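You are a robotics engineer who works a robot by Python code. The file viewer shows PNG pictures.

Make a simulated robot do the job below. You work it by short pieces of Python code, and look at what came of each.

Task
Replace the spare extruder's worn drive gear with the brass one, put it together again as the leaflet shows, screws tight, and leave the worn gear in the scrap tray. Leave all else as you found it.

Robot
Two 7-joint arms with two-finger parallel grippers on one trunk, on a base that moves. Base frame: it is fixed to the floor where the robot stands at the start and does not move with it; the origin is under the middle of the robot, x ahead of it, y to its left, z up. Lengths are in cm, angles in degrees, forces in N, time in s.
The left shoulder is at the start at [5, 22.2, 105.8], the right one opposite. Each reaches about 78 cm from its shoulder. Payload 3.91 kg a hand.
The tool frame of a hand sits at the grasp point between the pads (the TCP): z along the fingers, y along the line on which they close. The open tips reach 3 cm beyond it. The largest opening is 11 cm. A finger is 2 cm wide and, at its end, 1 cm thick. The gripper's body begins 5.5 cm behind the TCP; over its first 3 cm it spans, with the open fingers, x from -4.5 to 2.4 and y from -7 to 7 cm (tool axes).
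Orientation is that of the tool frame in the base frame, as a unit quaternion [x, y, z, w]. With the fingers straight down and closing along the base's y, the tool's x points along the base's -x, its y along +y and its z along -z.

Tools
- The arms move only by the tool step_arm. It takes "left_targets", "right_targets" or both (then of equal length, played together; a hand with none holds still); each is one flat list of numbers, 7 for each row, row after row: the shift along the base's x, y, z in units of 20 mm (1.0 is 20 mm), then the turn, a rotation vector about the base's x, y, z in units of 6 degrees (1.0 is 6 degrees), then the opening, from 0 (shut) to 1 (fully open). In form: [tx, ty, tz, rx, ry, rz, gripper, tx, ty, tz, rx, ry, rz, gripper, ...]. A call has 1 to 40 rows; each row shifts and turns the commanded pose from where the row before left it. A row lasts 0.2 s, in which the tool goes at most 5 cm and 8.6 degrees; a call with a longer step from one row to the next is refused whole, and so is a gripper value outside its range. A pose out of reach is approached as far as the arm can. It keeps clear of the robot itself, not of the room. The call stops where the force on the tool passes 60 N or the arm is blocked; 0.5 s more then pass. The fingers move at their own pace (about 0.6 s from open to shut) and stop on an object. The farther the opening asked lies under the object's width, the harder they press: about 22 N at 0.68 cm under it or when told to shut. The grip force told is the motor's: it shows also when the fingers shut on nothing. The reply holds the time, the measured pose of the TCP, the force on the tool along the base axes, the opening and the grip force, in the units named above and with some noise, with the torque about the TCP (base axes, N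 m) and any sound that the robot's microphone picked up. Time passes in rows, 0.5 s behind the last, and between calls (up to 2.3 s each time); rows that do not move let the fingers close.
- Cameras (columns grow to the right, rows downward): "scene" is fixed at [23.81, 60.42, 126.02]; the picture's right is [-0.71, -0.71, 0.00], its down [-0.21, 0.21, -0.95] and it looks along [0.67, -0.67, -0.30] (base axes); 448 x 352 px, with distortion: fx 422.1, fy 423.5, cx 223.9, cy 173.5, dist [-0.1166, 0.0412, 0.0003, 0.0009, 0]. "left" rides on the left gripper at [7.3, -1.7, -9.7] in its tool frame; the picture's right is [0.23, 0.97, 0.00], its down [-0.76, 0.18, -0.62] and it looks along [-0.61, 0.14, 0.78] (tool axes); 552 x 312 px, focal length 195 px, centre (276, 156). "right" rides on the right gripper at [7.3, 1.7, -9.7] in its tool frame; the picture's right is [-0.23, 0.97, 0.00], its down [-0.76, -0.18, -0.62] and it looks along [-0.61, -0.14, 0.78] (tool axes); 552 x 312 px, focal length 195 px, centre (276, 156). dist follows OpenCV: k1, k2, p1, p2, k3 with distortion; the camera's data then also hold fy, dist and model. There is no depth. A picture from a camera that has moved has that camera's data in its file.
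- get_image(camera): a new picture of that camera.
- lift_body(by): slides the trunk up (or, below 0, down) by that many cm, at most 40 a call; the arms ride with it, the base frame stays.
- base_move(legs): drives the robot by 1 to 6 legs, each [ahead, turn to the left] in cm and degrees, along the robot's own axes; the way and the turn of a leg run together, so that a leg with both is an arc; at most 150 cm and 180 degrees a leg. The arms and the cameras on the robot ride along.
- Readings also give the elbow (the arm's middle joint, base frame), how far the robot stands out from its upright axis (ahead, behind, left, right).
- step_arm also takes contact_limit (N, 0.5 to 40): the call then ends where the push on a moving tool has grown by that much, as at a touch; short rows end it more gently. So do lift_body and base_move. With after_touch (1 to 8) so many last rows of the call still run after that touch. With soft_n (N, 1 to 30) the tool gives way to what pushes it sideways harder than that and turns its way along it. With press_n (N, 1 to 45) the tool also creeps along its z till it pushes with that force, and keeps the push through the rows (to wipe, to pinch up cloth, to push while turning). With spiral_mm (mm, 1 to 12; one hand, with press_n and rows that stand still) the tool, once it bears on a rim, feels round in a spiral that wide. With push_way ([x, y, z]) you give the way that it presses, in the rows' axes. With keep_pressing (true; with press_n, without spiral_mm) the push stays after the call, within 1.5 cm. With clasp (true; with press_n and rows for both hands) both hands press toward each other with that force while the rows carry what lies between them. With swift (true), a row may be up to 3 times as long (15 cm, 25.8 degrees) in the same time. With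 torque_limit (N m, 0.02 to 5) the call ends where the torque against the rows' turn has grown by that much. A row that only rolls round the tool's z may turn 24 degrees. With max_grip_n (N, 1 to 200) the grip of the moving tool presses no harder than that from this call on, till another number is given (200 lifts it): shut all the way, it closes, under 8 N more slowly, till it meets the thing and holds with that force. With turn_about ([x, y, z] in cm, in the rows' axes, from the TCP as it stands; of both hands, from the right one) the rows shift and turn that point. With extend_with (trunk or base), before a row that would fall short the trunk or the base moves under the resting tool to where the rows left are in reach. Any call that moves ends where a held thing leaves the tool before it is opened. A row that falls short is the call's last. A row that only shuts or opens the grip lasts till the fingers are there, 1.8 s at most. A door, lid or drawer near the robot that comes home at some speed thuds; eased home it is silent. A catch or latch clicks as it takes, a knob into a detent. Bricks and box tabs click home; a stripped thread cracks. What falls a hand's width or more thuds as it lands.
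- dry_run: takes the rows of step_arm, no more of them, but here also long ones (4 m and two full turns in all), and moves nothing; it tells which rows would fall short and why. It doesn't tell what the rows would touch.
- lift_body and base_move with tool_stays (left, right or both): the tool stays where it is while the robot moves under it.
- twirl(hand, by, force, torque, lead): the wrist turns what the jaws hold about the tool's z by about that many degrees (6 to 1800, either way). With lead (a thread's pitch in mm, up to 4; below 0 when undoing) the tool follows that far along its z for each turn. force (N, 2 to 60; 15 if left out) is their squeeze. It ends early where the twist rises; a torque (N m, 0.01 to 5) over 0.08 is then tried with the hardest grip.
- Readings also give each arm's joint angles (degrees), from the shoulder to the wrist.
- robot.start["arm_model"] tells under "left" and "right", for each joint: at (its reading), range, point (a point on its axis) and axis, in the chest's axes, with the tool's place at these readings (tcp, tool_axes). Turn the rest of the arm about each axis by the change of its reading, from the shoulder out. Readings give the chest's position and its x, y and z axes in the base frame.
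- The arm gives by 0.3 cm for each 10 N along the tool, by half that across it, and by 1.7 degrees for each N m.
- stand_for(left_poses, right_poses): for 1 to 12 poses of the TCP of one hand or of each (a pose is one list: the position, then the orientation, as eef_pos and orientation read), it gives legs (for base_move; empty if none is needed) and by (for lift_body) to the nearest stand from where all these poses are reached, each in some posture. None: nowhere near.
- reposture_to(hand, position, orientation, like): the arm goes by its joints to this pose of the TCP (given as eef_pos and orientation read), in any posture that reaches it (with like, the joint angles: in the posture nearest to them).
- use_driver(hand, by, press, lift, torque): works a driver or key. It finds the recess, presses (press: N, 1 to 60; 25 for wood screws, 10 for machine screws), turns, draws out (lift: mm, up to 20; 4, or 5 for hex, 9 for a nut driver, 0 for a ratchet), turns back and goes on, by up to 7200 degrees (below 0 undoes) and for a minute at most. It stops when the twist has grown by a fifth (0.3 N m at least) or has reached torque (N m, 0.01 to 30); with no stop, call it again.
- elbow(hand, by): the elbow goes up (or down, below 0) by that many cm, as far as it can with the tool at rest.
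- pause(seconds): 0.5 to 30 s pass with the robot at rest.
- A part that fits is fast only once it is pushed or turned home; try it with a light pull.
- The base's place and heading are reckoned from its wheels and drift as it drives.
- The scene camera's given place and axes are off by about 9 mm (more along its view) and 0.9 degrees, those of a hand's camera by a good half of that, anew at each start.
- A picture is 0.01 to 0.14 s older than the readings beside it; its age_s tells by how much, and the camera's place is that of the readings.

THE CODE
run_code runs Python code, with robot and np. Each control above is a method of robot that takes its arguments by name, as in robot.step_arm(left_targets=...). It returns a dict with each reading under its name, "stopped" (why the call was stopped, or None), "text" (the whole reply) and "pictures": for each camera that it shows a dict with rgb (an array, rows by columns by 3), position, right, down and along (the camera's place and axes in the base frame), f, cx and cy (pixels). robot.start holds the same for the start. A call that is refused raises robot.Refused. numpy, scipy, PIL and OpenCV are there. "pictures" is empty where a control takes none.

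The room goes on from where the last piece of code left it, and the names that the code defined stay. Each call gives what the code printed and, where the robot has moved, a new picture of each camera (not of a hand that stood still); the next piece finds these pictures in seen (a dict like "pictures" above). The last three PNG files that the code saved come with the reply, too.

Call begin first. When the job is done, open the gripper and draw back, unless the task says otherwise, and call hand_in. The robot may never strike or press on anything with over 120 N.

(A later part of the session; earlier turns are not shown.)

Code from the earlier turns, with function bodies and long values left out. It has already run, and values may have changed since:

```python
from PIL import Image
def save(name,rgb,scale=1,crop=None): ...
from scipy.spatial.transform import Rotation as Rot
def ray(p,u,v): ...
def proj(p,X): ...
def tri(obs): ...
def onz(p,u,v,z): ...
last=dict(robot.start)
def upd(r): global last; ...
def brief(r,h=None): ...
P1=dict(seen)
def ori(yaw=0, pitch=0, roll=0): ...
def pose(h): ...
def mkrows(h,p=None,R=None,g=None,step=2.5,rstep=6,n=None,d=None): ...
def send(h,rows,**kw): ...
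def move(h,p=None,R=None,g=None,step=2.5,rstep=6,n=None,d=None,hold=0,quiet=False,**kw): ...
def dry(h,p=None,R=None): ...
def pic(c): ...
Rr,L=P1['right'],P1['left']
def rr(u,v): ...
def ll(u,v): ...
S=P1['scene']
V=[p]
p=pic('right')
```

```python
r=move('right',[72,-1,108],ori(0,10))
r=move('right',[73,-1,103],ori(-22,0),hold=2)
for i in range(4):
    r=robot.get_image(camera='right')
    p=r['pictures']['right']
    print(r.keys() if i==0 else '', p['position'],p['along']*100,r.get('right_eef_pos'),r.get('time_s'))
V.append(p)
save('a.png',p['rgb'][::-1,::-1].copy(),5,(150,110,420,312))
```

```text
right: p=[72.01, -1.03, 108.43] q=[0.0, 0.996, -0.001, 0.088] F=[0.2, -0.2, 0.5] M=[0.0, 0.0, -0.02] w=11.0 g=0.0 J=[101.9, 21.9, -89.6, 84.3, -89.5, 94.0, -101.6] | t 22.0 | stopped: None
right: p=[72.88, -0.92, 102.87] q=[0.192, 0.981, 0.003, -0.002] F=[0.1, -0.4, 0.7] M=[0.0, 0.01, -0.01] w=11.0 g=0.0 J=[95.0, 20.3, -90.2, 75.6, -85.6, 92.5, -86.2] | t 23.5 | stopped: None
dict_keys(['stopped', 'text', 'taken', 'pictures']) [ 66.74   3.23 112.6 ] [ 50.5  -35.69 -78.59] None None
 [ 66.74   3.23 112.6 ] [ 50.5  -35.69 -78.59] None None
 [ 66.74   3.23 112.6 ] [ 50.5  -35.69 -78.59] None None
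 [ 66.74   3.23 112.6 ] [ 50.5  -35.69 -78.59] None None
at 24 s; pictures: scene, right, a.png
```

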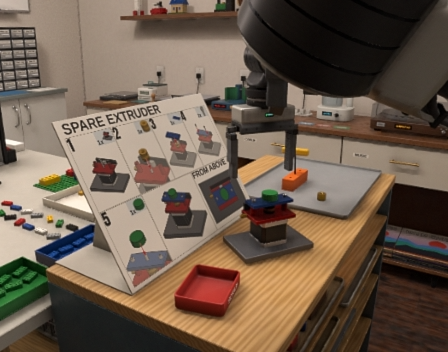

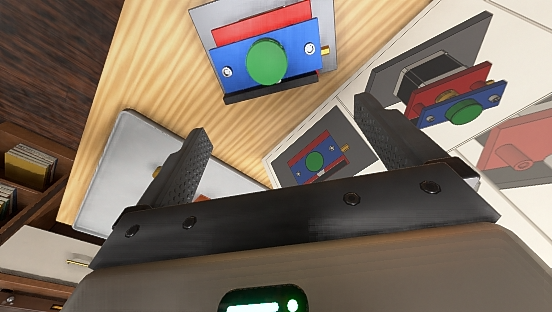

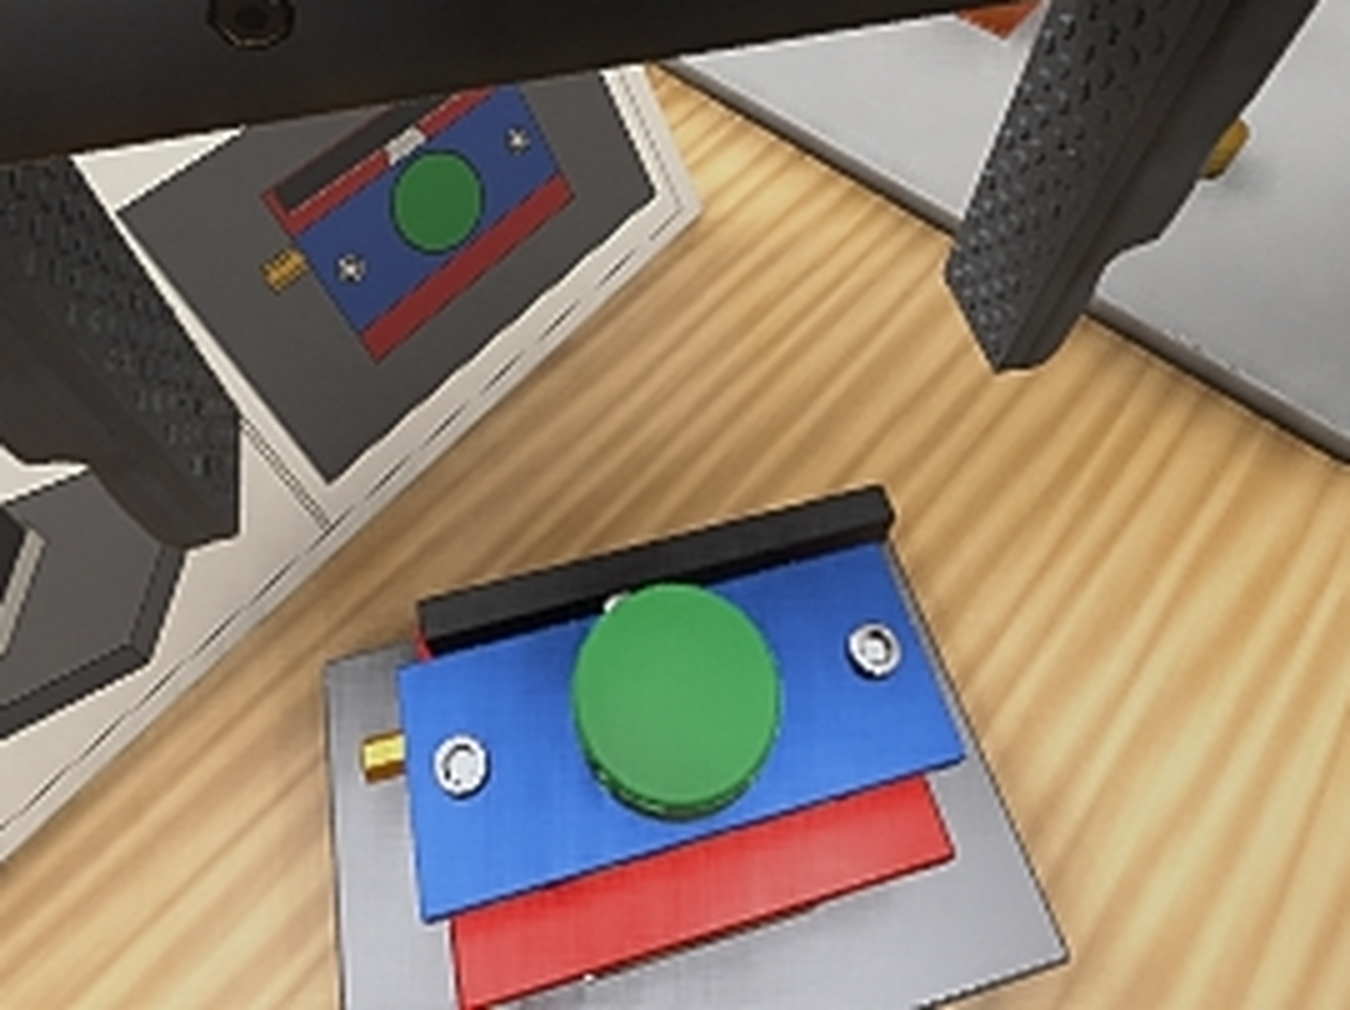

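```python
np.set_printoptions(precision=3,suppress=True)
for i in range(6):
    r=upd(robot.pause(seconds=0.5))
    p=pic('right')
    p0,R0=pose('right')
    Rc=np.array([p['right'],p['down'],p['along']]).T
    print(r['right_eef_pos'],r['right_orientation'],p['position'],R0.inv().apply(p['position']-p0),R0.inv().apply(Rc.T).ravel())
print(r['text'])
```

```text
[72.91, -0.91, 102.85] [0.192, 0.981, 0.003, -0.001] [ 66.75   3.22 112.57] [ 7.293  1.556 -9.689] [-0.228  0.974  0.001 -0.762 -0.178 -0.622 -0.606 -0.143  0.783]
[72.91, -0.91, 102.86] [0.192, 0.981, 0.003, -0.001] [ 66.62   3.22 112.6 ] [ 7.413  1.508 -9.709] [-0.227  0.974  0.003 -0.762 -0.176 -0.624 -0.607 -0.143  0.782]
[72.91, -0.91, 102.86] [0.192, 0.981, 0.003, -0.001] [ 66.63   3.22 112.61] [ 7.404  1.511 -9.719] [-0.227  0.974  0.002 -0.762 -0.176 -0.624 -0.607 -0.143  0.782]
[72.91, -0.91, 102.86] [0.192, 0.981, 0.003, -0.001] [ 66.63   3.22 112.61] [ 7.404  1.511 -9.719] [-0.227  0.974  0.003 -0.762 -0.176 -0.624 -0.607 -0.143  0.782]
[72.91, -0.91, 102.86] [0.192, 0.981, 0.003, -0.001] [ 66.63   3.22 112.6 ] [ 7.404  1.511 -9.709] [-0.227  0.974  0.003 -0.762 -0.176 -0.624 -0.607 -0.143  0.782]
[72.91, -0.91, 102.86] [0.192, 0.981, 0.003, -0.001] [ 66.63   3.22 112.6 ] [ 7.404  1.511 -9.709] [-0.227  0.974  0.003 -0.762 -0.176 -0.624 -0.607 -0.143  0.782]
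time_s: 26.6
left_eef_pos: [51.83, 18.61, 121.11]
left_orientation: [-0.141, 0.99, 0.0, 0.0]
left_force: [0.6, 0.2, 0.2]
left_mean force: [0.22, 0.37, -0.12]
left_moment: [-0.02, -0.01, 0.03]
left_width: 11.0
left_grip_force: 0.1
left_joint angles: [111.7, 41.4, -73.0, 104.2, -64.3, 114.9, -108.8]
left_elbow: [35.64, 38.59, 127.17]
right_eef_pos: [72.91, -0.91, 102.86]
right_orientation: [0.192, 0.981, 0.003, -0.001]
right_force: [0.2, -0.5, -0.2]
right_mean force: [0.08, 0.09, -0.04]
right_moment: [-0.02, 0.01, -0.02]
right_width: 11.0
right_grip_force: 0.1
right_joint angles: [95.0, 20.3, -90.2, 75.6, -85.7, 92.4, -86.4]
right_elbow: [61.81, -27.77, 120.53]
trunk travel left (down, up): [-42.0, 6.2]
robot x, y, heading: [20.95, -7.3, 16.1]
stands out: [56.8, 29.3, 47.2, 36.8]
chest position: [21.17, -7.59, 118.02]
chest axes: [[0.9604, 0.2787, 0.0], [-0.2787, 0.9604, 0.0], [0.0, 0.0, 1.0]]
at 27 s; pictures: scene
```

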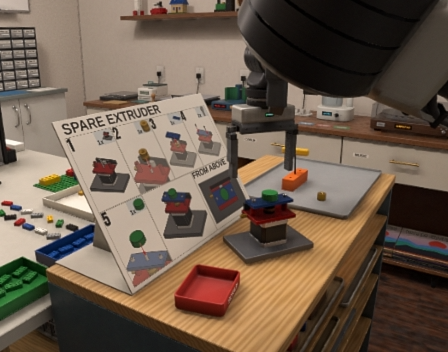

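```python
def snap(h,store=None,wait=True):
    if wait: upd(robot.pause(seconds=0.5))
    p=dict(pic(h)); p['tcp'],p['R']=pose(h); p['J']=last[h+'_joint angles']; p['hand']=h; p['w']=last[h+'_width']
    p['chest']=(last['chest position'],last['chest axes'])
    if store is not None: store.append(p)
    return p
CR=[]
snap('right',CR)
K0=np.array([69.0,0,96.])
def view_pose(h,target,yaw,pitch,dist,up=20,side=0,roll=0):
    # put target at given distance, 'up' degrees above picture centre
    R=ori(yaw,pitch,roll); sg=1 if h=='right' else -1
    cam=np.array([7.3,1.7*sg,-9.7]); al=np.array([-.607,-.143*sg,.782]); dn=np.array([-.761,-.177*sg,-.624]); rt=np.array([-.228*sg,.974,0])
    d=al-np.tan(np.radians(up))*dn+np.tan(np.radians(side))*rt; d/=np.linalg.norm(d)
    return np.array(target)-R.apply(cam+d*dist),R
for yaw,pitch,dist,up,side in [(-50,0,20,22,0),(-22,-15,20,20,0),(15,0,19,25,0),(45,0,20,20,0),(20,25,22,25,0),(-22,25,22,25,0),(-22,40,22,25,0),(-22,0,26,15,0)]:
    p,R=view_pose('right',K0,yaw,pitch,dist,up,side)
    print(p,R.apply([0,0,3])+p)
```

```text
[ 69.836  -1.58  105.468] [ 69.836  -1.58  102.468]
[ 72.123  -1.503 104.657] [ 71.403  -1.212 101.759]
[ 72.03    0.129 104.768] [ 72.03    0.129 101.768]
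[ 69.936   0.62  105.257] [ 69.936   0.62  102.257]
[ 66.466  -1.449 107.551] [ 67.658  -1.015 104.832]
[ 66.148   0.619 107.551] [ 67.323   0.144 104.832]
[ 63.467   1.702 106.413] [ 65.255   0.979 104.115]
[ 66.648   1.705 110.129] [ 66.648   1.705 107.129]
at 27 s; pictures: scene
```

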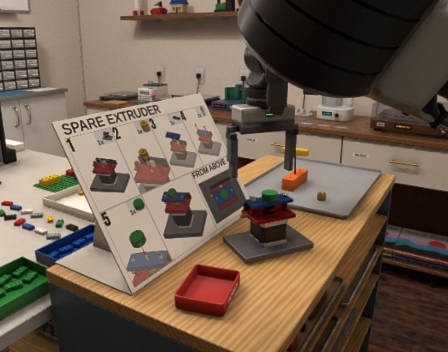

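```python
move('left',[52,30,118])
for yaw,pitch,dist,up,side in [(-50,0,20,22,0),(-22,-15,20,20,0),(15,0,19,25,0),(45,0,20,20,0),(20,25,22,25,0),(-22,25,22,25,0),(-22,40,22,25,0),(-22,0,26,15,0)]:
    p,R=view_pose('right',K0,yaw,pitch,dist,up,side)
    r=move('right',p,R,hold=1)
    if r['stopped']: break
    snap('right',CR)
def mosaic(ps,target,name,half=70,sc=3,cols=3):
    T=[]
    for p in ps:
        u,v=np.round(proj(p,target)).astype(int)
        T.append(Image.fromarray(p['rgb']).crop((u-half,v-half,u+half,v+half)).resize((2*half*sc,2*half*sc),Image.BICUBIC))
    rows=(len(T)+cols-1)//cols; W=2*half*sc
    M=Image.new('RGB',(cols*W,rows*W))
    for i,t in enumerate(T): M.paste(t,((i%cols)*W,(i//cols)*W))
    M.save(name)
mosaic(CR,K0,'a.png',half=75)
```

```text
left: p=[51.88, 30.16, 117.91] q=[-0.141, 0.99, 0.0, 0.001] F=[-0.5, -0.2, -0.2] M=[0.0, -0.03, -0.03] w=11.0 g=0.1 J=[122.8, 57.4, -95.3, 101.1, -67.8, 108.2, -133.5] | t 28.6 | stopped: None
right: p=[69.84, -1.68, 105.67] q=[0.421, 0.907, -0.001, -0.001] F=[0.0, 0.3, -0.1] M=[0.0, -0.03, 0.02] w=11.0 g=0.2 J=[99.2, 22.9, -90.3, 83.7, -81.8, 94.2, -52.9] | t 30.1 | stopped: None
right: p=[72.23, -1.6, 104.45] q=[0.19, 0.973, 0.023, -0.126] F=[0.7, -0.3, -0.8] M=[0.04, 0.01, 0.0] w=11.0 g=0.1 J=[93.3, 20.7, -85.3, 67.5, -74.6, 97.8, -92.8] | t 32.2 | stopped: None
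right: p=[72.1, 0.24, 105.0] q=[-0.133, 0.991, 0.0, -0.002] F=[-0.1, -0.4, 0.9] M=[0.02, -0.01, 0.0] w=11.0 g=0.0 J=[96.1, 17.8, -87.3, 74.0, -85.4, 96.1, -122.5] | t 34.5 | stopped: None
right: p=[69.92, 0.4, 105.1] q=[-0.382, 0.924, 0.003, 0.002] F=[-0.2, 1.0, 0.0] M=[-0.03, 0.01, 0.0] w=11.0 g=0.0 J=[95.6, 19.2, -86.0, 80.3, -85.7, 96.2, -147.2] | t 36.4 | stopped: None
right: p=[66.5, -1.39, 107.72] q=[-0.172, 0.961, 0.038, 0.212] F=[0.3, 0.9, -0.5] M=[0.01, 0.0, -0.03] w=11.0 g=0.0 J=[100.4, 29.7, -87.7, 111.1, -103.1, 88.3, -102.5] | t 38.8 | stopped: None
right: p=[66.31, 0.79, 107.64] q=[0.186, 0.958, -0.044, 0.214] F=[0.1, -0.5, -1.0] M=[-0.01, 0.0, 0.0] w=11.0 g=0.0 J=[104.5, 14.4, -93.5, 97.3, -97.9, 101.3, -61.4] | t 41.5 | stopped: None
right: p=[63.37, 1.84, 106.48] q=[0.181, 0.922, -0.065, 0.336] F=[-0.4, 0.3, 0.0] M=[0.02, 0.0, 0.0] w=11.0 g=0.0 J=[112.5, 5.2, -105.3, 103.6, -100.1, 100.0, -47.3] | t 43.0 | stopped: None
right: p=[66.64, 1.47, 110.16] q=[0.193, 0.981, 0.001, -0.001] F=[0.0, -0.6, 0.8] M=[0.01, 0.0, 0.01] w=11.0 g=0.0 J=[105.1, 17.7, -89.9, 83.2, -76.1, 96.2, -75.3] | t 45.5 | stopped: None
at 46 s; pictures: scene, right, left, a.png
```

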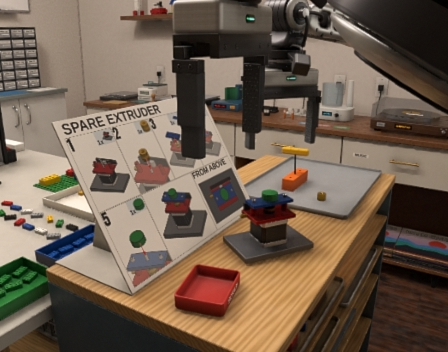

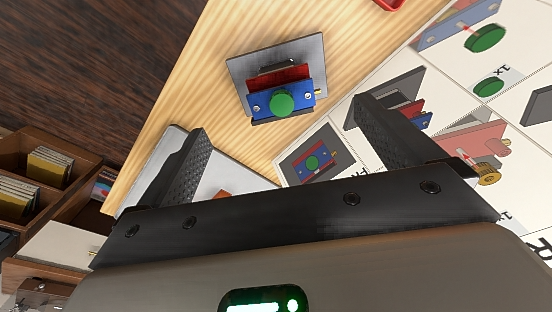

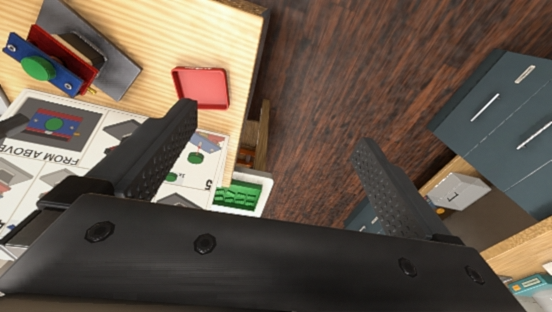

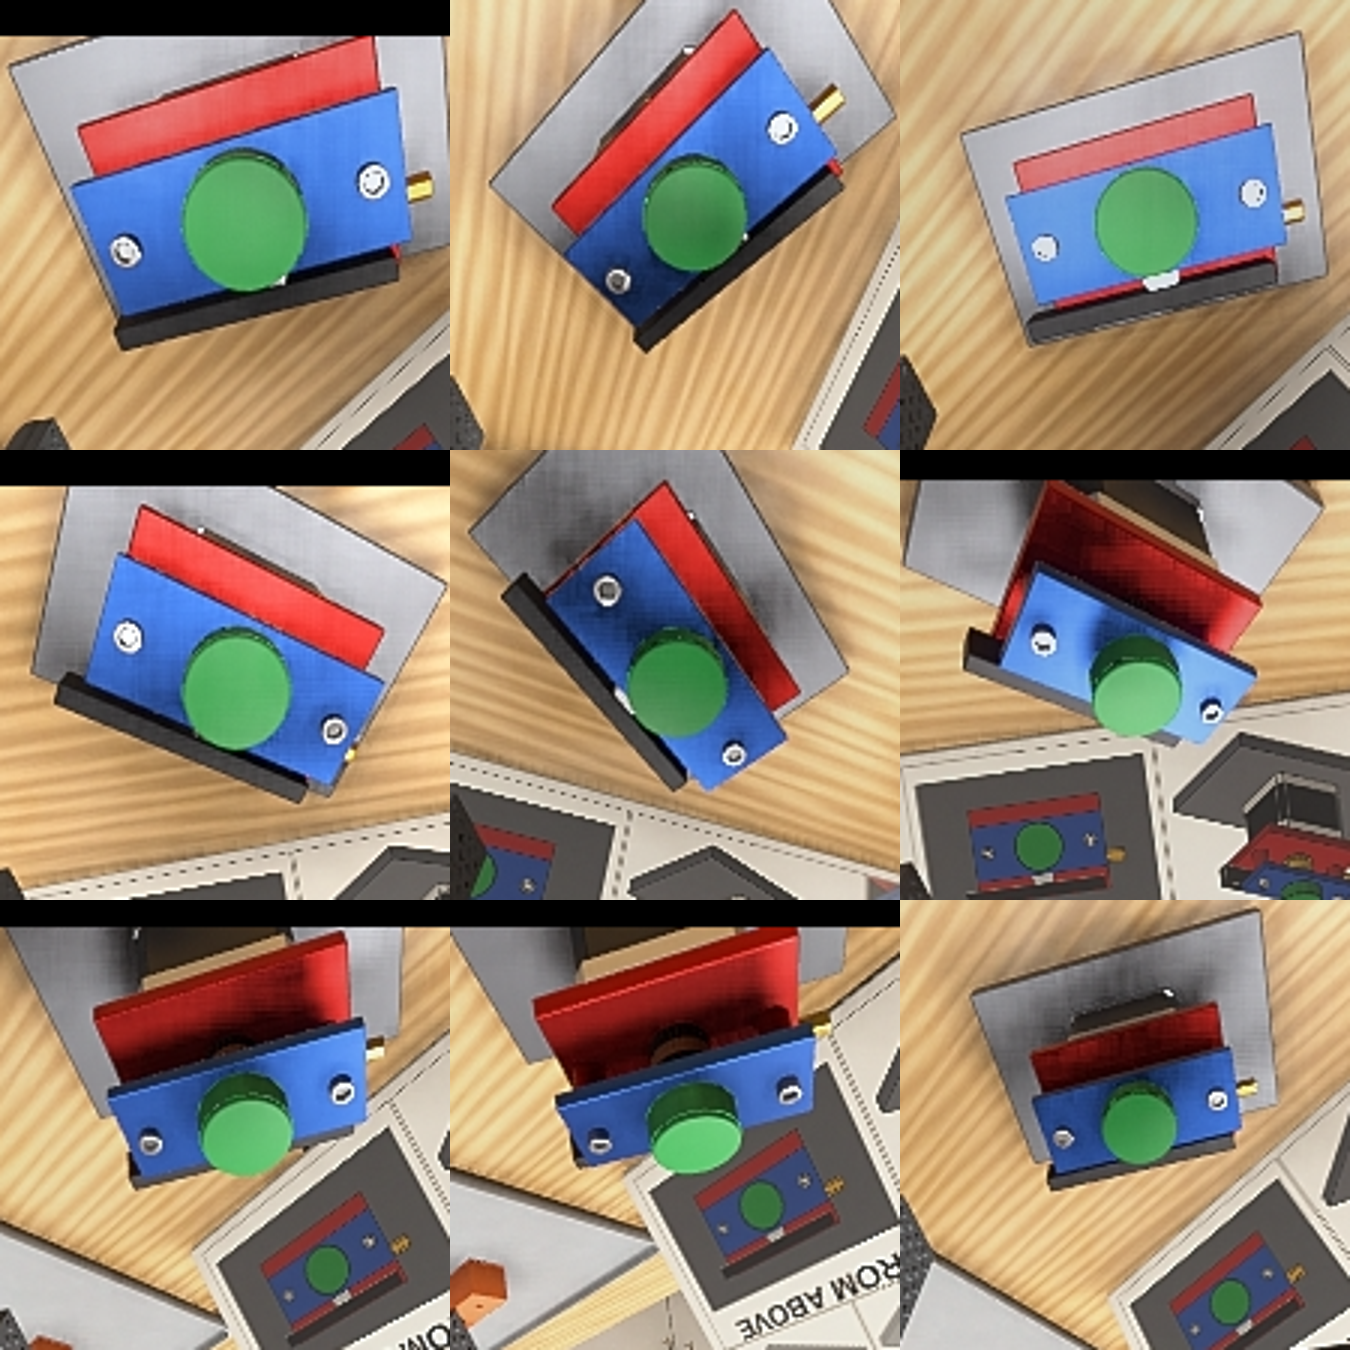

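```python
from scipy.optimize import least_squares
ann=[dict(cNR=(72,186),cNL=(397,88),cFL=(411,238),cFR=(124,316),sR=(125,252),sL=(373,182),knob=(244,226),rNR=(79,129),bNR=(10,67)),
dict(cNR=(566,258),cNL=(768,48),cFL=(837,153),cFR=(637,327),sR=(617,281),sL=(783,129),knob=(694,219),rNR=(552,207),rNL=(735,10),bNR=(490,184),bFL=(896,117)),
dict(cNR=(1006,197),cNL=(1271,123),cFL=(1286,243),cFR=(1038,306),sR=(1044,247),sL=(1254,193),knob=(1146,222),rNR=(1014,162),rNL=(1253,93),bNR=(962,134),bNL=(1301,32),bFL=(1328,273),bFR=(1030,347)),
dict(cNR=(119,554),cNL=(383,682),cFL=(335,785),cFR=(87,680),sR=(127,637),sL=(334,731),knob=(236,693),rNR=(141,506),rNL=(384,631),bNL=(446,585),bFR=(31,672)),
dict(cNR=(636,519),cNL=(787,738),cFL=(708,791),cFR=(546,600),sR=(607,591),sL=(734,755),knob=(677,688),rNR=(666,481),rNL=(800,693),bNL=(849,670),bFR=(469,531)),
dict(cNR=(1036,572),cNL=(1256,676),cFL=(1203,745),cFR=(1001,665),sR=(1043,643),sL=(1211,713),knob=(1137,696),rNL=(1261,605)),
dict(cNR=(109,1097),cNL=(365,1027),sR=(150,1144),sL=(342,1093),knob=(246,1136),rNR=(96,1021),rNL=(347,947)),
dict(cNR=(557,1107),cNL=(817,1037),sR=(600,1144),sL=(790,1095),knob=(694,1145),rNR=(536,1018),rNL=(801,950)),
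dict(cNR=(1032,1100),cNL=(1233,1049),cFL=(1241,1128),cFR=(1052,1174),sR=(1063,1139),sL=(1218,1100),knob=(1139,1129),rNR=(1031,1054),rNL=(1218,1006),bNR=(972,997),bNL=(1260,911))]
def unmosaic(ps,ann,target,half=75,sc=3,cols=3):
    obs=[];W=2*half*sc
    for i,(p,a) in enumerate(zip(ps,ann)):
        u,v=np.round(proj(p,target)).astype(int)
        for n,(X,Y) in a.items():
            obs.append((i,n,u-half+(X-(i%cols)*W)/sc,v-half+(Y-(i//cols)*W)/sc))
    return obs
obsR=unmosaic(CR,ann,K0)
def nomRc(h):
    sg=1 if h=='right' else -1
    M=np.array([[-.2275*sg,.9738,0],[-.761,-.1775*sg,-.624],[-.6075,-.1423*sg,.7814]]).T
    return Rot.from_matrix(M),np.array([7.3,1.7*sg,-9.7])
def campose(p,x,mode):
    if mode=='cam':
        Rc=Rot.from_matrix(np.array([p['right'],p['down'],p['along']]).T); c=np.array(p['position'])
    else:
        R0,c0=nomRc(p['hand']); Rc=p['R']*R0; c=p['tcp']+p['R'].apply(c0)
    return Rc*Rot.from_rotvec(x[3:6],degrees=True), c+Rc.apply(x[:3])
def BA(ps,obs,mode,fitf=False,x0=None):
    names=sorted(set(o[1] for o in obs))
    X0=np.array([tri([(ps[i],u,v) for i,n,u,v in obs if n==nm])[0] for nm in names])
    def res(z):
        x=z[:7];X=z[7:].reshape(-1,3);cp=[campose(p,x,mode) for p in ps];out=[]
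        f=194.8+(x[6] if fitf else 0)
        for i,n,u,v in obs:
            c=cp[i][0].inv().apply(X[names.index(n)]-cp[i][1])
            out+=[f*c[0]/c[2]+276-u,f*c[1]/c[2]+156-v]
        return np.r_[out,x[:3]/0.5*0.5,x[3:6]/0.5*0.5,x[6]*0.01]
    sol=least_squares(res,np.r_[np.zeros(7),X0.ravel()],loss='soft_l1')
    rr_=sol.fun[:-7].reshape(-1,2)
    print(mode,'x',sol.x[:7],'rms',np.sqrt((rr_**2).mean()))
    print(' per view',[list(np.round(rr_[[k for k,o in enumerate(obs) if o[0]==i]].mean(0),2)) for i in range(len(ps))])
    return sol.x[:7],dict(zip(names,sol.x[7:].reshape(-1,3)))
for mode in('cam','tcp'):
    x,X=BA(CR,obsR,mode)
    for k,v in X.items(): print(k,v)
for p in CR: print(p['R'].inv().apply(p['position']-p['tcp']))
```

```text
cam x [-0.044  0.502 -0.12   0.062  0.069 -0.075  0.   ] rms 0.6533748417678179
 per view [[np.float64(0.62), np.float64(0.83)], [np.float64(0.13), np.float64(-0.12)], [np.float64(-0.54), np.float64(-0.35)], [np.float64(-0.1), np.float64(-0.95)], [np.float64(-0.08), np.float64(0.62)], [np.float64(0.25), np.float64(0.11)], [np.float64(-0.58), np.float64(0.26)], [np.float64(0.21), np.float64(-0.87)], [np.float64(0.22), np.float64(0.21)]]
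bFL [76.59   5.534 87.544]
bFR [71.643 -8.649 86.601]
bNL [67.567  9.079 86.771]
bNR [62.205 -4.837 87.485]
cFL [72.669  3.732 95.706]
cFR [69.668 -4.331 95.657]
cNL [69.39   4.976 95.689]
cNR [66.36  -3.042 95.651]
knob [69.495  0.323 97.048]
rNL [68.366  5.308 93.238]
rNR [65.314 -2.642 93.105]
sL [70.749  3.523 96.133]
sR [68.307 -2.868 96.162]
tcp x [-0.426  0.717 -0.201  0.316  1.277 -0.563  0.   ] rms 0.6728448809290517
 per view [[np.float64(-0.42), np.float64(0.58)], [np.float64(1.23), np.float64(-0.21)], [np.float64(-0.3), np.float64(-0.44)], [np.float64(0.14), np.float64(0.24)], [np.float64(0.02), np.float64(-0.13)], [np.float64(0.94), np.float64(0.6)], [np.float64(-0.59), np.float64(-0.47)], [np.float64(-0.62), np.float64(-0.32)], [np.float64(-0.14), np.float64(0.23)]]
bFL [76.745  5.713 87.379]
bFR [71.836 -8.544 86.731]
bNL [67.516  9.214 86.684]
bNR [62.426 -4.927 87.355]
cFL [72.757  3.772 95.741]
cFR [69.862 -4.394 95.699]
cNL [69.441  4.983 95.709]
cNR [66.526 -3.136 95.736]
knob [69.623  0.28  97.129]
rNL [68.366  5.279 93.388]
rNR [65.479 -2.724 93.198]
sL [70.837  3.537 96.171]
sR [68.488 -2.937 96.234]
[ 7.404  1.511 -9.709]
[ 7.389  1.708 -9.646]
[ 7.368  1.636 -9.753]
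[ 7.227  1.654 -9.681]
[ 7.379  1.804 -9.737]
[ 7.326  1.817 -9.64 ]
[ 7.478  1.694 -9.857]
[ 7.329  1.465 -9.678]
[ 7.282  1.697 -9.574]
at 46 s; pictures: none, as the robot has not moved
```

```python
CK=[]
r=move('right',[74,-26,109],ori(10,10),hold=1); snap('right',CK)
save('a.png',CK[-1]['rgb'],3,(120,0,440,200))
r=move('right',[72,-34,109],ori(40,20),hold=1); snap('right',CK)
save('b.png',CK[-1]['rgb'],3,(120,0,440,200))
```

```text
right: p=[73.76, -26.2, 108.73] q=[-0.088, 0.992, 0.007, 0.087] F=[0.7, -1.0, 0.9] M=[-0.01, -0.01, 0.0] w=11.0 g=0.1 J=[103.3, 65.2, -88.5, 103.4, -88.4, 94.8, -135.8] | t 49.0 | stopped: None
right: p=[72.39, -32.72, 108.95] q=[-0.304, 0.939, 0.051, 0.155] F=[1.4, -1.1, -0.2] M=[-0.02, -0.03, -0.02] w=11.0 g=0.0 J=[101.4, 82.3, -84.8, 108.6, -85.5, 86.4, -172.6] | t 50.9 | stopped: None
at 51 s; pictures: scene, right, a.png, b.png
```

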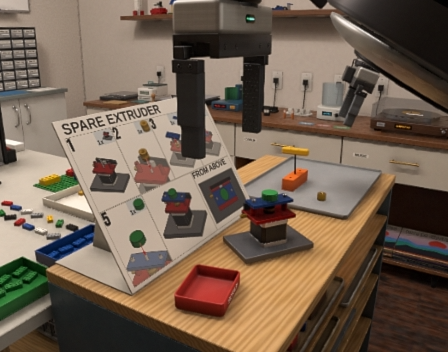

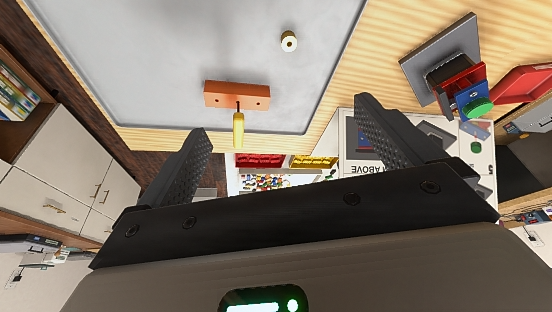

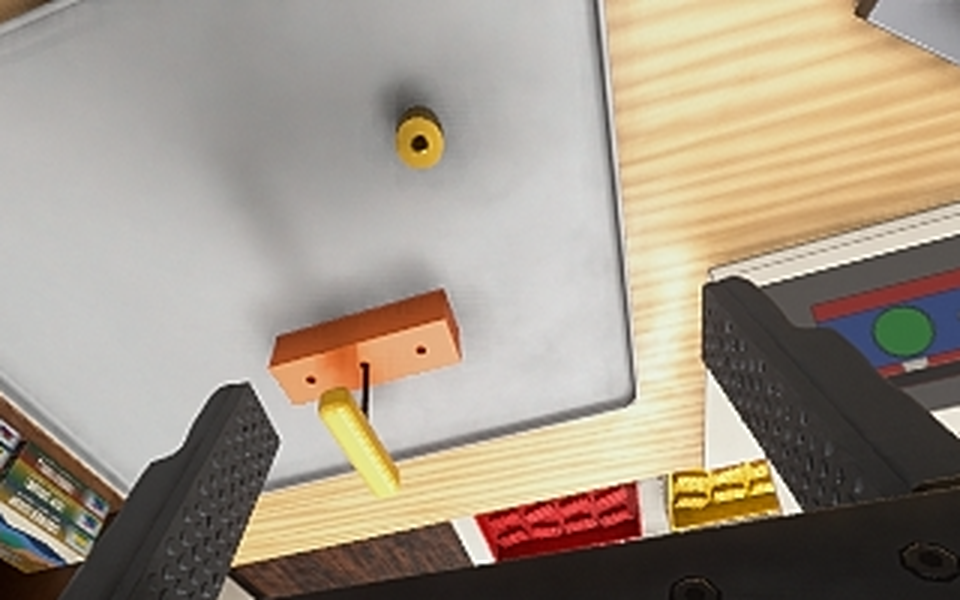

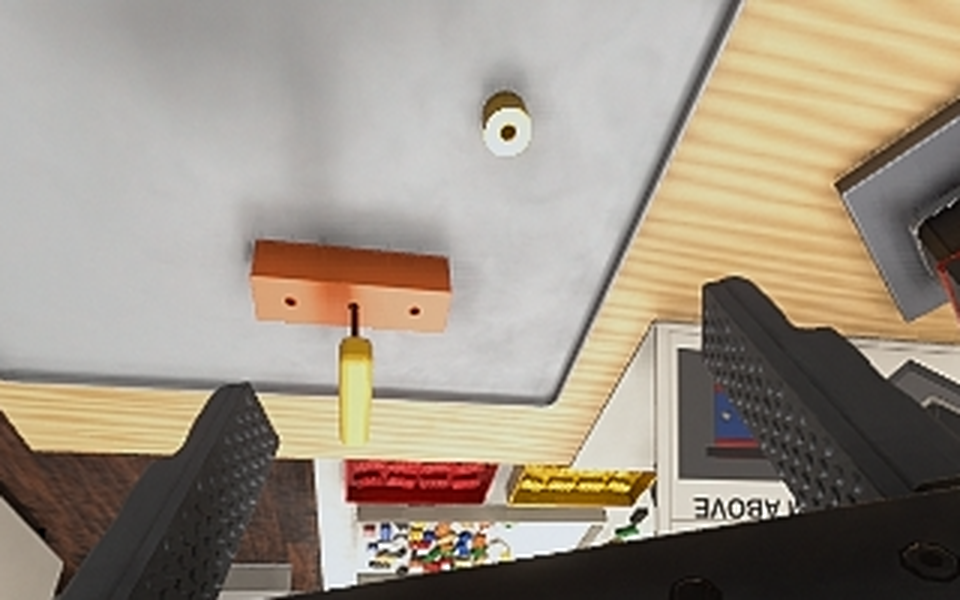

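```python
r=move('right',[80,-22,107],ori(-25,10),hold=1); snap('right',CK)
r=move('right',[85,-27,106],ori(15,-5),hold=1); snap('right',CK)
mosaic(CK,[82,-28,90],'a.png',half=90,sc=4,cols=2)
```

```text
right: p=[79.98, -21.9, 107.16] q=[0.217, 0.972, -0.019, 0.086] F=[0.7, 0.0, 0.0] M=[-0.02, 0.02, 0.03] w=11.0 g=0.0 J=[100.4, 48.7, -90.3, 84.7, -93.8, 95.8, -103.4] | t 54.2 | stopped: None
right: p=[85.09, -27.06, 105.98] q=[-0.132, 0.99, -0.003, -0.044] F=[0.2, -0.2, -0.3] M=[0.0, 0.01, 0.0] w=11.0 g=0.2 J=[97.7, 39.0, -89.8, 48.4, -87.6, 102.7, -169.3] | t 56.8 | stopped: None
at 57 s; pictures: scene, right, a.png
```

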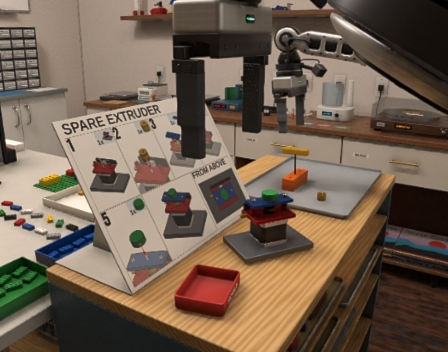

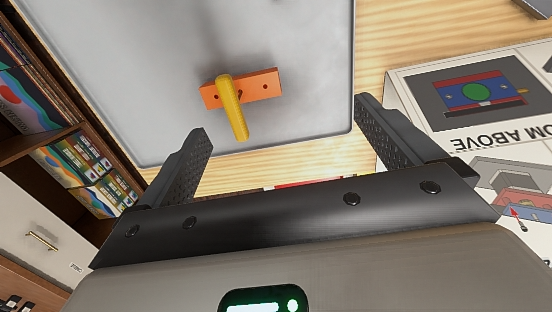

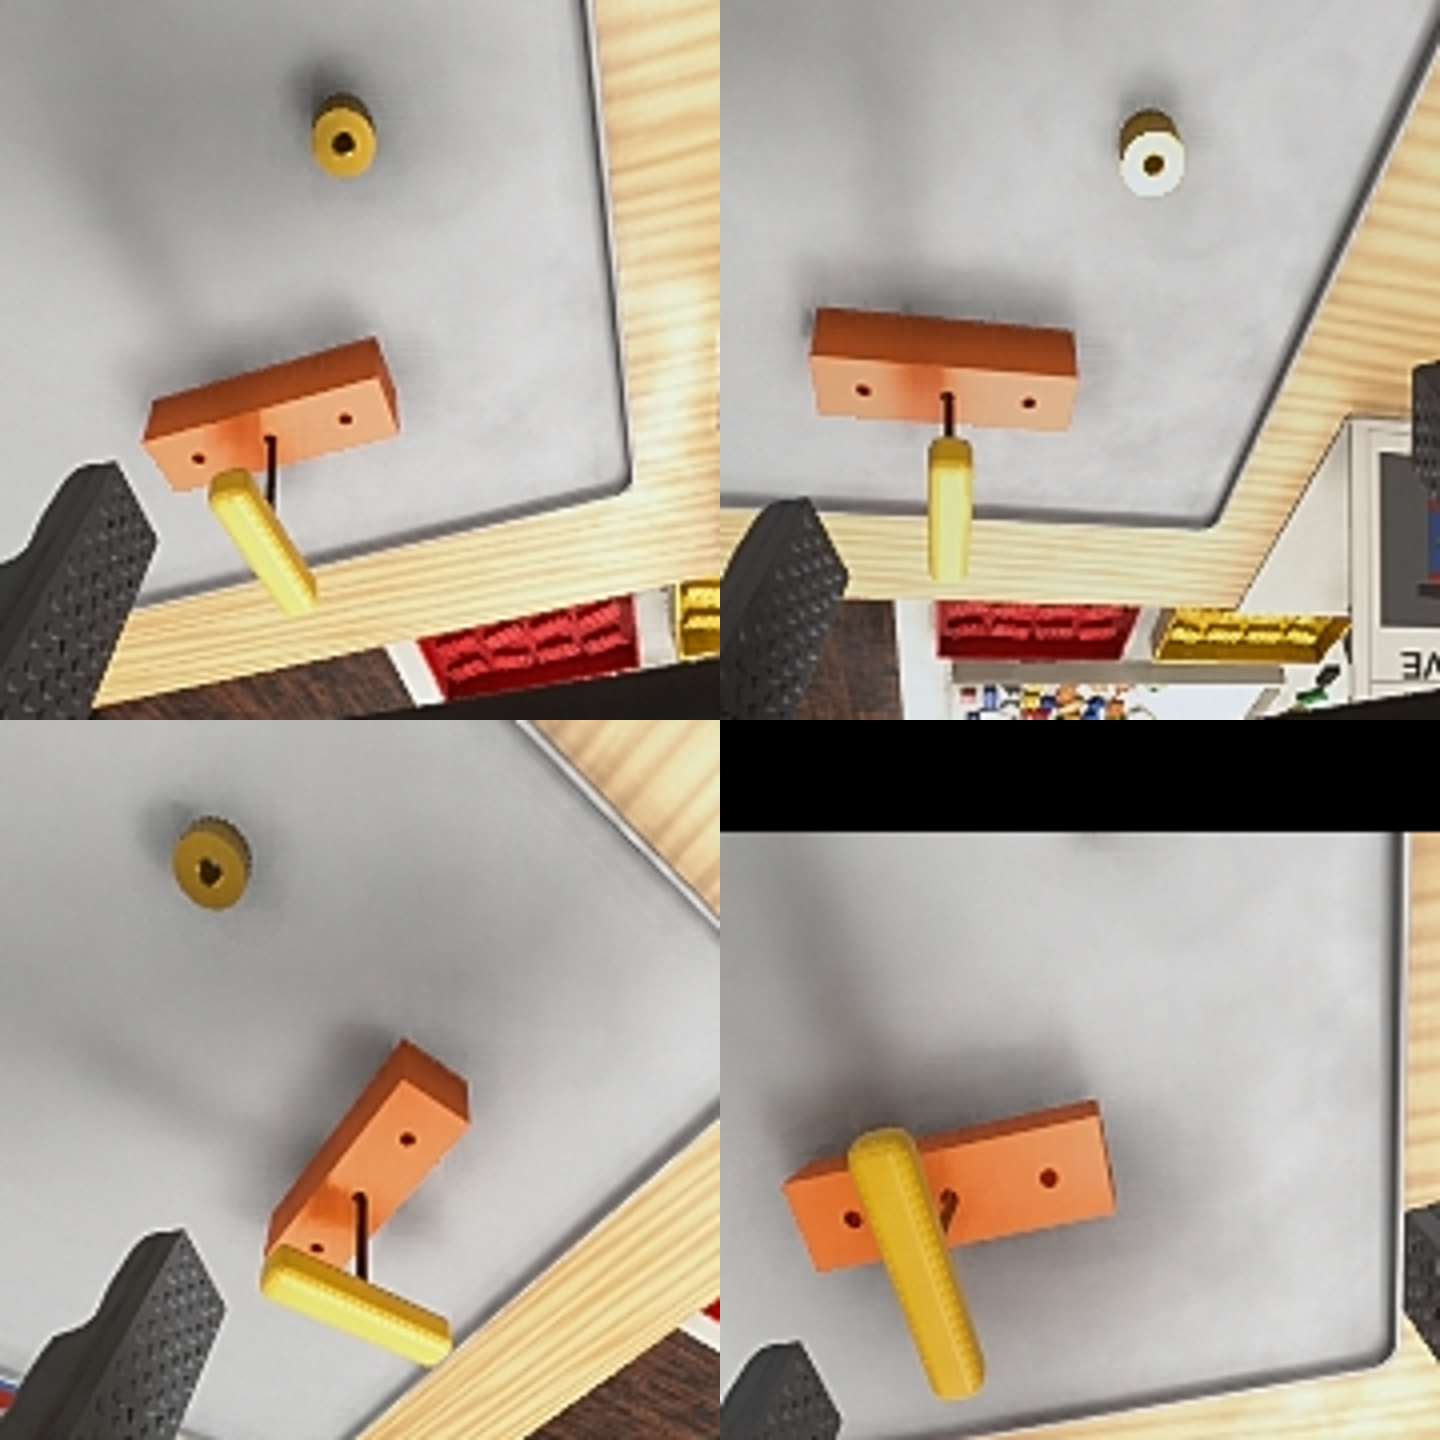

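```python
annK=[dict(gear=(344,144),hM=(270,440),hL=(346,419),hR=(198,458),oNL=(381,378),oFL=(399,429),oNR=(143,441),oFR=(175,491),oNLb=(375,338)),
dict(gear=(1153,164),hM=(948,398),hL=(1029,403),hR=(863,390),oNL=(1078,376),oFL=(1073,430),oNR=(810,354),oFR=(818,414),oNLb=(1074,331)),
dict(gear=(210,871),hM=(361,1197),hL=(408,1139),hR=(316,1248),oNL=(407,1074),oFL=(470,1119),oNLb=(404,1040)),
dict(hM=(950,1197),hL=(1049,1178),hR=(853,1219),oNL=(1100,1118),oFL=(1116,1211),oNR=(783,1188),oFR=(817,1272),oNLb=(1097,1100))]
obsK=unmosaic(CK,annK,[82,-28,90],half=90,sc=4,cols=2)
def meanpose(p):
    Ra,ca=campose(p,np.zeros(6),'cam');Rb,cb=campose(p,np.zeros(6),'tcp')
    return Rot.concatenate([Ra,Rb]).mean(),(ca+cb)/2
def BA2(ps,obs,fitf=False,xfix=None,sp=0.055,sr=0.12,spx=0.35,known={}):
    names=sorted(set(o[1] for o in obs))
    X0=np.array([known[nm] if nm in known else tri([(ps[i],u,v) for i,n,u,v in obs if n==nm])[0] for nm in names])
    MP=[meanpose(p) for p in ps];N=len(ps)
    I=np.array([o[0] for o in obs]);Jn=np.array([names.index(o[1]) for o in obs]);UV=np.array([o[2:] for o in obs])
    R0=Rot.concatenate([m[0] for m in MP]);c0=np.array([m[1] for m in MP])
    kn=[i for i,nm in enumerate(names) if nm in known]
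    def cams(z):
        x=z[:7] if xfix is None else xfix;e=z[7:7+6*N].reshape(N,6)
        R1=Rot.from_rotvec(e[:,3:],degrees=True)*R0
        return R1*Rot.from_rotvec(x[3:6],degrees=True),c0+e[:,:3]+R1.apply(x[:3]),x,e
    def res(z):
        Rc,c,x,e=cams(z);X=z[7+6*N:].reshape(-1,3)
        cc=Rc[I].inv().apply(X[Jn]-c[I]);f=194.8+(x[6] if fitf else 0)
        r=(f*cc[:,:2]/cc[:,2:]+[276,156]-UV)/spx
        r=np.sign(r)*np.sqrt(2*4*(np.sqrt(1+r*r/4)-1))
        return np.r_[r.ravel(),z[:3]/0.5,z[3:6]/0.5,z[6]*0.3,(e[:,:3]/sp).ravel(),(e[:,3:]/sr).ravel(),((X[kn]-X0[kn])/0.01).ravel()]
    sol=least_squares(res,np.r_[np.zeros(7+6*N),X0.ravel()])
    Rc,c,x,e=cams(sol.x)
    cov=np.linalg.inv(sol.jac.T@sol.jac);sd=np.sqrt(np.diag(cov))
    print('x',x,'sd',sd[:7],'rms px',np.sqrt((sol.fun[:2*len(obs)]**2).mean())*spx,'pose rms',e[:,:3].std(),e[:,3:].std())
    for i,p in enumerate(ps): p['Rc_ba'],p['c_ba']=Rc[i],c[i]
    return x,dict(zip(names,sol.x[7+6*N:].reshape(-1,3)))
allp=CR+CK;allo=obsR+[(i+len(CR),n,u,v) for i,n,u,v in obsK]
x,X=BA2(allp,allo,fitf=True)
x,X=BA2(allp,allo)
for k,v in X.items(): print(k,v)
```

```text
x [-0.226  0.431 -0.366 -0.288  0.662 -0.111  1.952] sd [0.084 0.114 0.19  0.206 0.211 0.289 1.553] rms px 0.2857411519982805 pose rms 0.025794860556289594 0.050862620710972396
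x [-0.217  0.443 -0.33  -0.404  0.656 -0.133 -0.   ] sd [0.084 0.114 0.188 0.184 0.211 0.288 3.333] rms px 0.2865499659787579 pose rms 0.026299163006248866 0.052237839461657096
bFL [76.639  5.59  87.893]
bFR [71.681 -8.443 87.182]
bNL [67.584  9.067 87.235]
bNR [62.414 -4.842 87.552]
cFL [72.716  3.785 95.896]
cFR [69.759 -4.323 95.772]
cNL [69.441  5.034 95.72 ]
cNR [66.434 -3.052 95.692]
gear [ 75.078 -27.804  88.2  ]
hL [ 85.63  -28.775  89.811]
hM [ 86.445 -32.168  89.887]
hR [ 87.323 -35.625  89.801]
knob [69.562  0.346 97.117]
oFL [ 86.609 -26.42   89.621]
oFR [ 89.351 -37.205  89.723]
oNL [ 83.73  -27.139  89.487]
oNLb [ 83.638 -27.28   86.721]
oNR [ 86.424 -37.934  89.536]
rNL [68.385  5.348 93.36 ]
rNR [65.414 -2.656 93.122]
sL [70.816  3.58  96.189]
sR [68.389 -2.869 96.234]
at 57 s; pictures: none, as the robot has not moved
```

```python
HE={'right':x.copy(),'left':np.zeros(7)}
def toolcam(h):
    R0,c0=nomRc(h);x=HE[h]
    return R0*Rot.from_rotvec(x[3:6],degrees=True),c0+R0.apply(x[:3])
def projT(h,Xt):
    Rc,c=toolcam(h);cc=Rc.inv().apply(np.array(Xt,float)-c)
    return 194.8*cc[...,:2]/cc[...,2:]+[276,156]
def rayT(h,u,v):
    Rc,c=toolcam(h);d=Rc.apply([(u-276)/194.8,(v-156)/194.8,1]);return c,d/np.linalg.norm(d)
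def onT(h,u,v,ax,val):
    c,d=rayT(h,u,v);return c+d*(val-c[ax])/d[ax]
def cal(p):
    # calibrated picture dict
    R1,c1=meanpose(p);x=HE[p['hand']]
    Rc=R1*Rot.from_rotvec(x[3:6],degrees=True);c=c1+R1.apply(x[:3])
    M=Rc.as_matrix();q=dict(p);q.update(position=c,right=M[:,0],down=M[:,1],along=M[:,2]);return q
from PIL import ImageDraw
def show(name,rgb,crop,sc,pts=(),lines=(),grid=0):
    im=Image.fromarray(rgb).crop(crop);im=im.resize((im.width*sc,im.height*sc),Image.BICUBIC);d=ImageDraw.Draw(im)
    f=lambda q:((q[0]-crop[0])*sc,(q[1]-crop[1])*sc)
    for q in pts:
        a,b=f(q);d.line([a-5,b,a+5,b],fill=(255,0,255));d.line([a,b-5,a,b+5],fill=(255,0,255))
    for l in lines: d.line([f(q) for q in l],fill=(0,255,255))
    im.save(name);return im
pts=[projT('right',[a,b,c]) for a in(-1,0,1) for b in(-5.5,5.5) for c in (3,0)]
show('a.png',CK[0]['rgb'],(150,80,420,200),5,pts)
r=move('right',[78,-24,108],ori(0,0),g=0,hold=4);p=snap('right')
pts=[projT('right',[a,b,c]) for a in(-1,0,1) for b in(-1,0,1) for c in (3,0)]
show('b.png',p['rgb'],(220,90,340,200),9,pts);pclosed=p
```

```text
right: p=[78.24, -23.87, 108.08] q=[0.001, 1.0, -0.002, 0.003] F=[-0.6, -0.6, -0.7] M=[-0.03, -0.01, 0.02] w=0.02 g=17.8 J=[99.6, 51.4, -87.0, 81.7, -85.8, 101.2, -132.9] | t 59.0 | stopped: None
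at 60 s; pictures: scene, right, a.png, b.png
```

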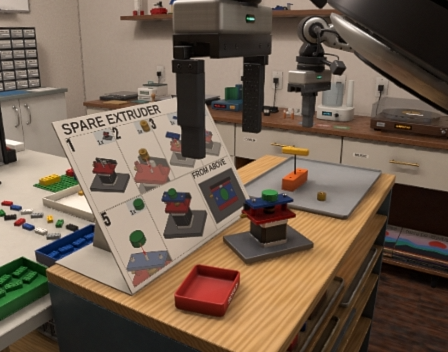

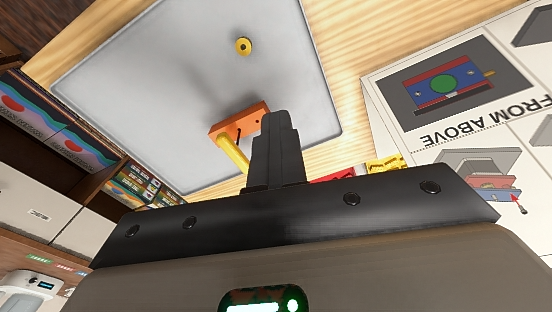

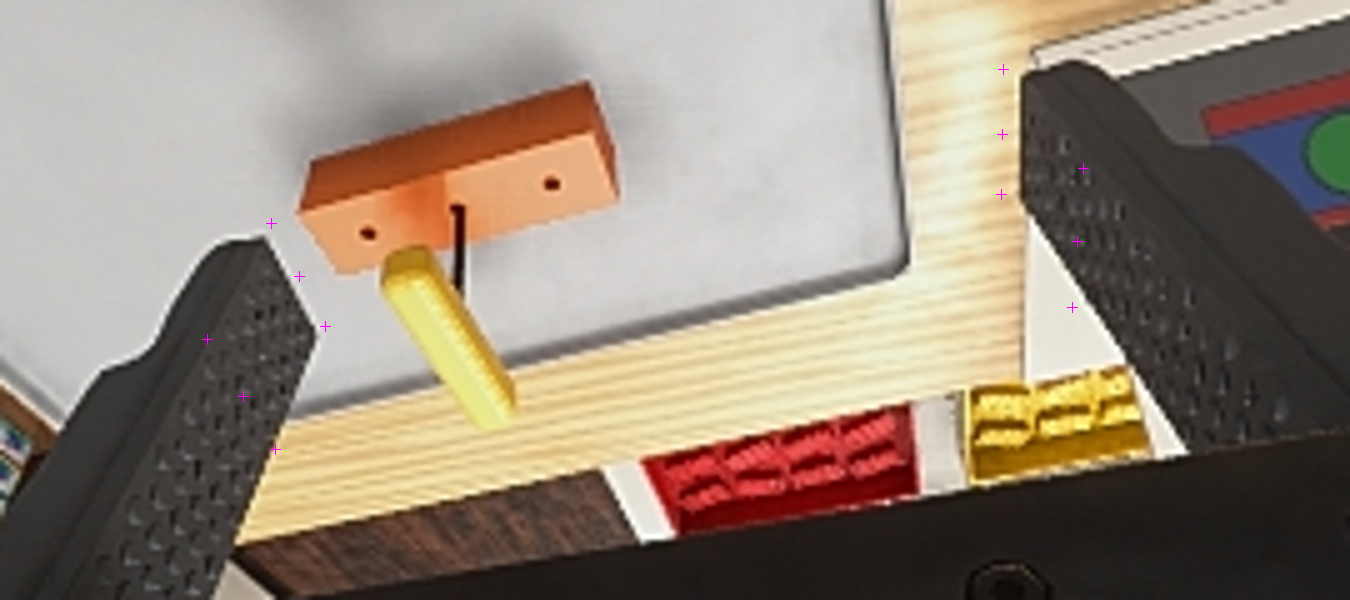

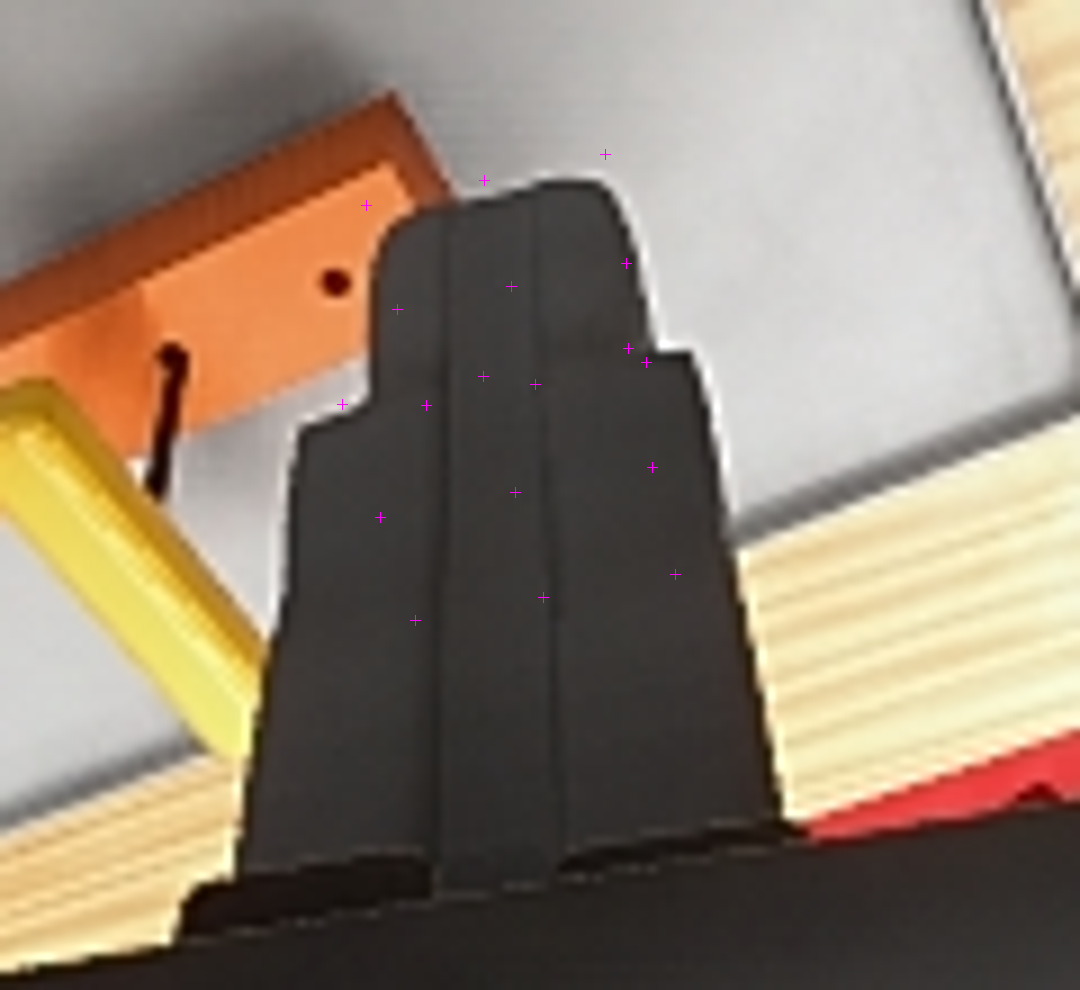

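```python
FING={'right':[((1,-5.5),(203,127.4)),((-1,-5.5),(213.2,146.6)),((1,5.5),(354.4,94.8)),((-1,5.5),(354.4,120)),((1,0),(274.6,111.7))]}
def BA3(ps,obs,h,xfix=None,sp=0.055,sr=0.12,spx=0.35,known={},fitf=False):
    names=sorted(set(o[1] for o in obs))
    X0=np.array([known[nm] if nm in known else tri([(ps[i],u,v) for i,n,u,v in obs if n==nm])[0] for nm in names])
    MP=[meanpose(p) for p in ps];N=len(ps)
    I=np.array([o[0] for o in obs]);Jn=np.array([names.index(o[1]) for o in obs]);UV=np.array([o[2:] for o in obs])
    R0=Rot.concatenate([m[0] for m in MP]);c0=np.array([m[1] for m in MP])
    kn=[i for i,nm in enumerate(names) if nm in known]
    Rn,cn=nomRc(h)
    def cams(z):
        x=z[:7] if xfix is None else xfix;e=z[10:10+6*N].reshape(N,6)
        R1=Rot.from_rotvec(e[:,3:],degrees=True)*R0
        return R1*Rot.from_rotvec(x[3:6],degrees=True),c0+e[:,:3]+R1.apply(x[:3]),x,e
    def res(z):
        Rc,c,x,e=cams(z);X=z[10+6*N:].reshape(-1,3)
        cc=Rc[I].inv().apply(X[Jn]-c[I]);f=194.8+(x[6] if fitf else 0)
        r=(f*cc[:,:2]/cc[:,2:]+[276,156]-UV)/spx
        r=np.sign(r)*np.sqrt(2*4*(np.sqrt(1+r*r/4)-1))
        Rt=Rn*Rot.from_rotvec(x[3:6],degrees=True);ct=cn+Rn.apply(x[:3]);fr=[]
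        for (a,b),uv in FING[h]:
            q=Rt.inv().apply(np.array([a*(1+z[7]),b+np.sign(b)*z[8],3+z[9]])-ct)
            fr+=list((f*q[:2]/q[2]+[276,156]-uv)/0.35)
        return np.r_[r.ravel(),z[:3]/0.4,z[3:6]/0.4,z[6]*0.3,z[7]/0.07,z[8]/0.07,z[9]/0.12,(e[:,:3]/sp).ravel(),(e[:,3:]/sr).ravel(),((X[kn]-X0[kn])/0.02).ravel(),fr]
    sol=least_squares(res,np.r_[np.zeros(10+6*N),X0.ravel()])
    Rc,c,x,e=cams(sol.x)
    sd=np.sqrt(np.diag(np.linalg.inv(sol.jac.T@sol.jac)))
    print('x',x,'fing',sol.x[7:10],'sd',sd[:10],'rms px',np.sqrt((sol.fun[:2*len(obs)]**2).mean())*spx,'pose rms',e[:,:3].std(),e[:,3:].std(),'fing res',sol.fun[-2*len(FING[h]):]*.35)
    for i,p in enumerate(ps): p['Rc_ba'],p['c_ba']=Rc[i],c[i]
    return x,dict(zip(names,sol.x[10+6*N:].reshape(-1,3)))
x,X=BA3(allp,allo,'right',fitf=True)
x,X=BA3(allp,allo,'right')
for k,v in X.items(): print(k,v)
HE['right']=x.copy()
```

```text
x [-0.261  0.345 -0.178 -0.214  0.593 -0.062  2.702] fing [-0.042  0.062 -0.052] sd [0.049 0.076 0.145 0.186 0.163 0.115 1.452 0.015 0.044 0.096] rms px 0.2877916673263766 pose rms 0.027076953053963446 0.05141621618033627 fing res [-0.218 -0.366  0.131  0.442  0.179  0.187 -0.429 -0.397  0.12   0.147]
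x [-0.253  0.337 -0.062 -0.35   0.583 -0.071 -0.   ] fing [-0.039  0.083 -0.08 ] sd [0.048 0.076 0.131 0.171 0.163 0.115 3.333 0.015 0.042 0.095] rms px 0.2895250598322025 pose rms 0.027832795195189452 0.05222202897313325 fing res [-0.223 -0.354  0.185  0.398  0.235  0.178 -0.484 -0.39   0.069  0.165]
bFL [76.536  5.471 87.947]
bFR [71.612 -8.388 87.24 ]
bNL [67.595  8.932 87.262]
bNR [62.458 -4.825 87.586]
cFL [72.658  3.691 95.861]
cFR [69.725 -4.309 95.745]
cNL [69.425  4.93  95.693]
cNR [66.444 -3.052 95.664]
gear [ 75.125 -27.839  88.104]
hL [ 85.617 -28.823  89.694]
hM [ 86.421 -32.197  89.77 ]
hR [ 87.288 -35.634  89.685]
knob [69.538  0.3   97.074]
oFL [ 86.594 -26.484  89.503]
oFR [ 89.301 -37.207  89.606]
oNL [ 83.731 -27.193  89.373]
oNLb [ 83.637 -27.334  86.621]
oNR [ 86.391 -37.927  89.423]
rNL [68.383  5.245 93.355]
rNR [65.435 -2.66  93.122]
sL [70.781  3.492 96.157]
sR [68.375 -2.873 96.2  ]
at 60 s; pictures: none, as the robot has not moved
```

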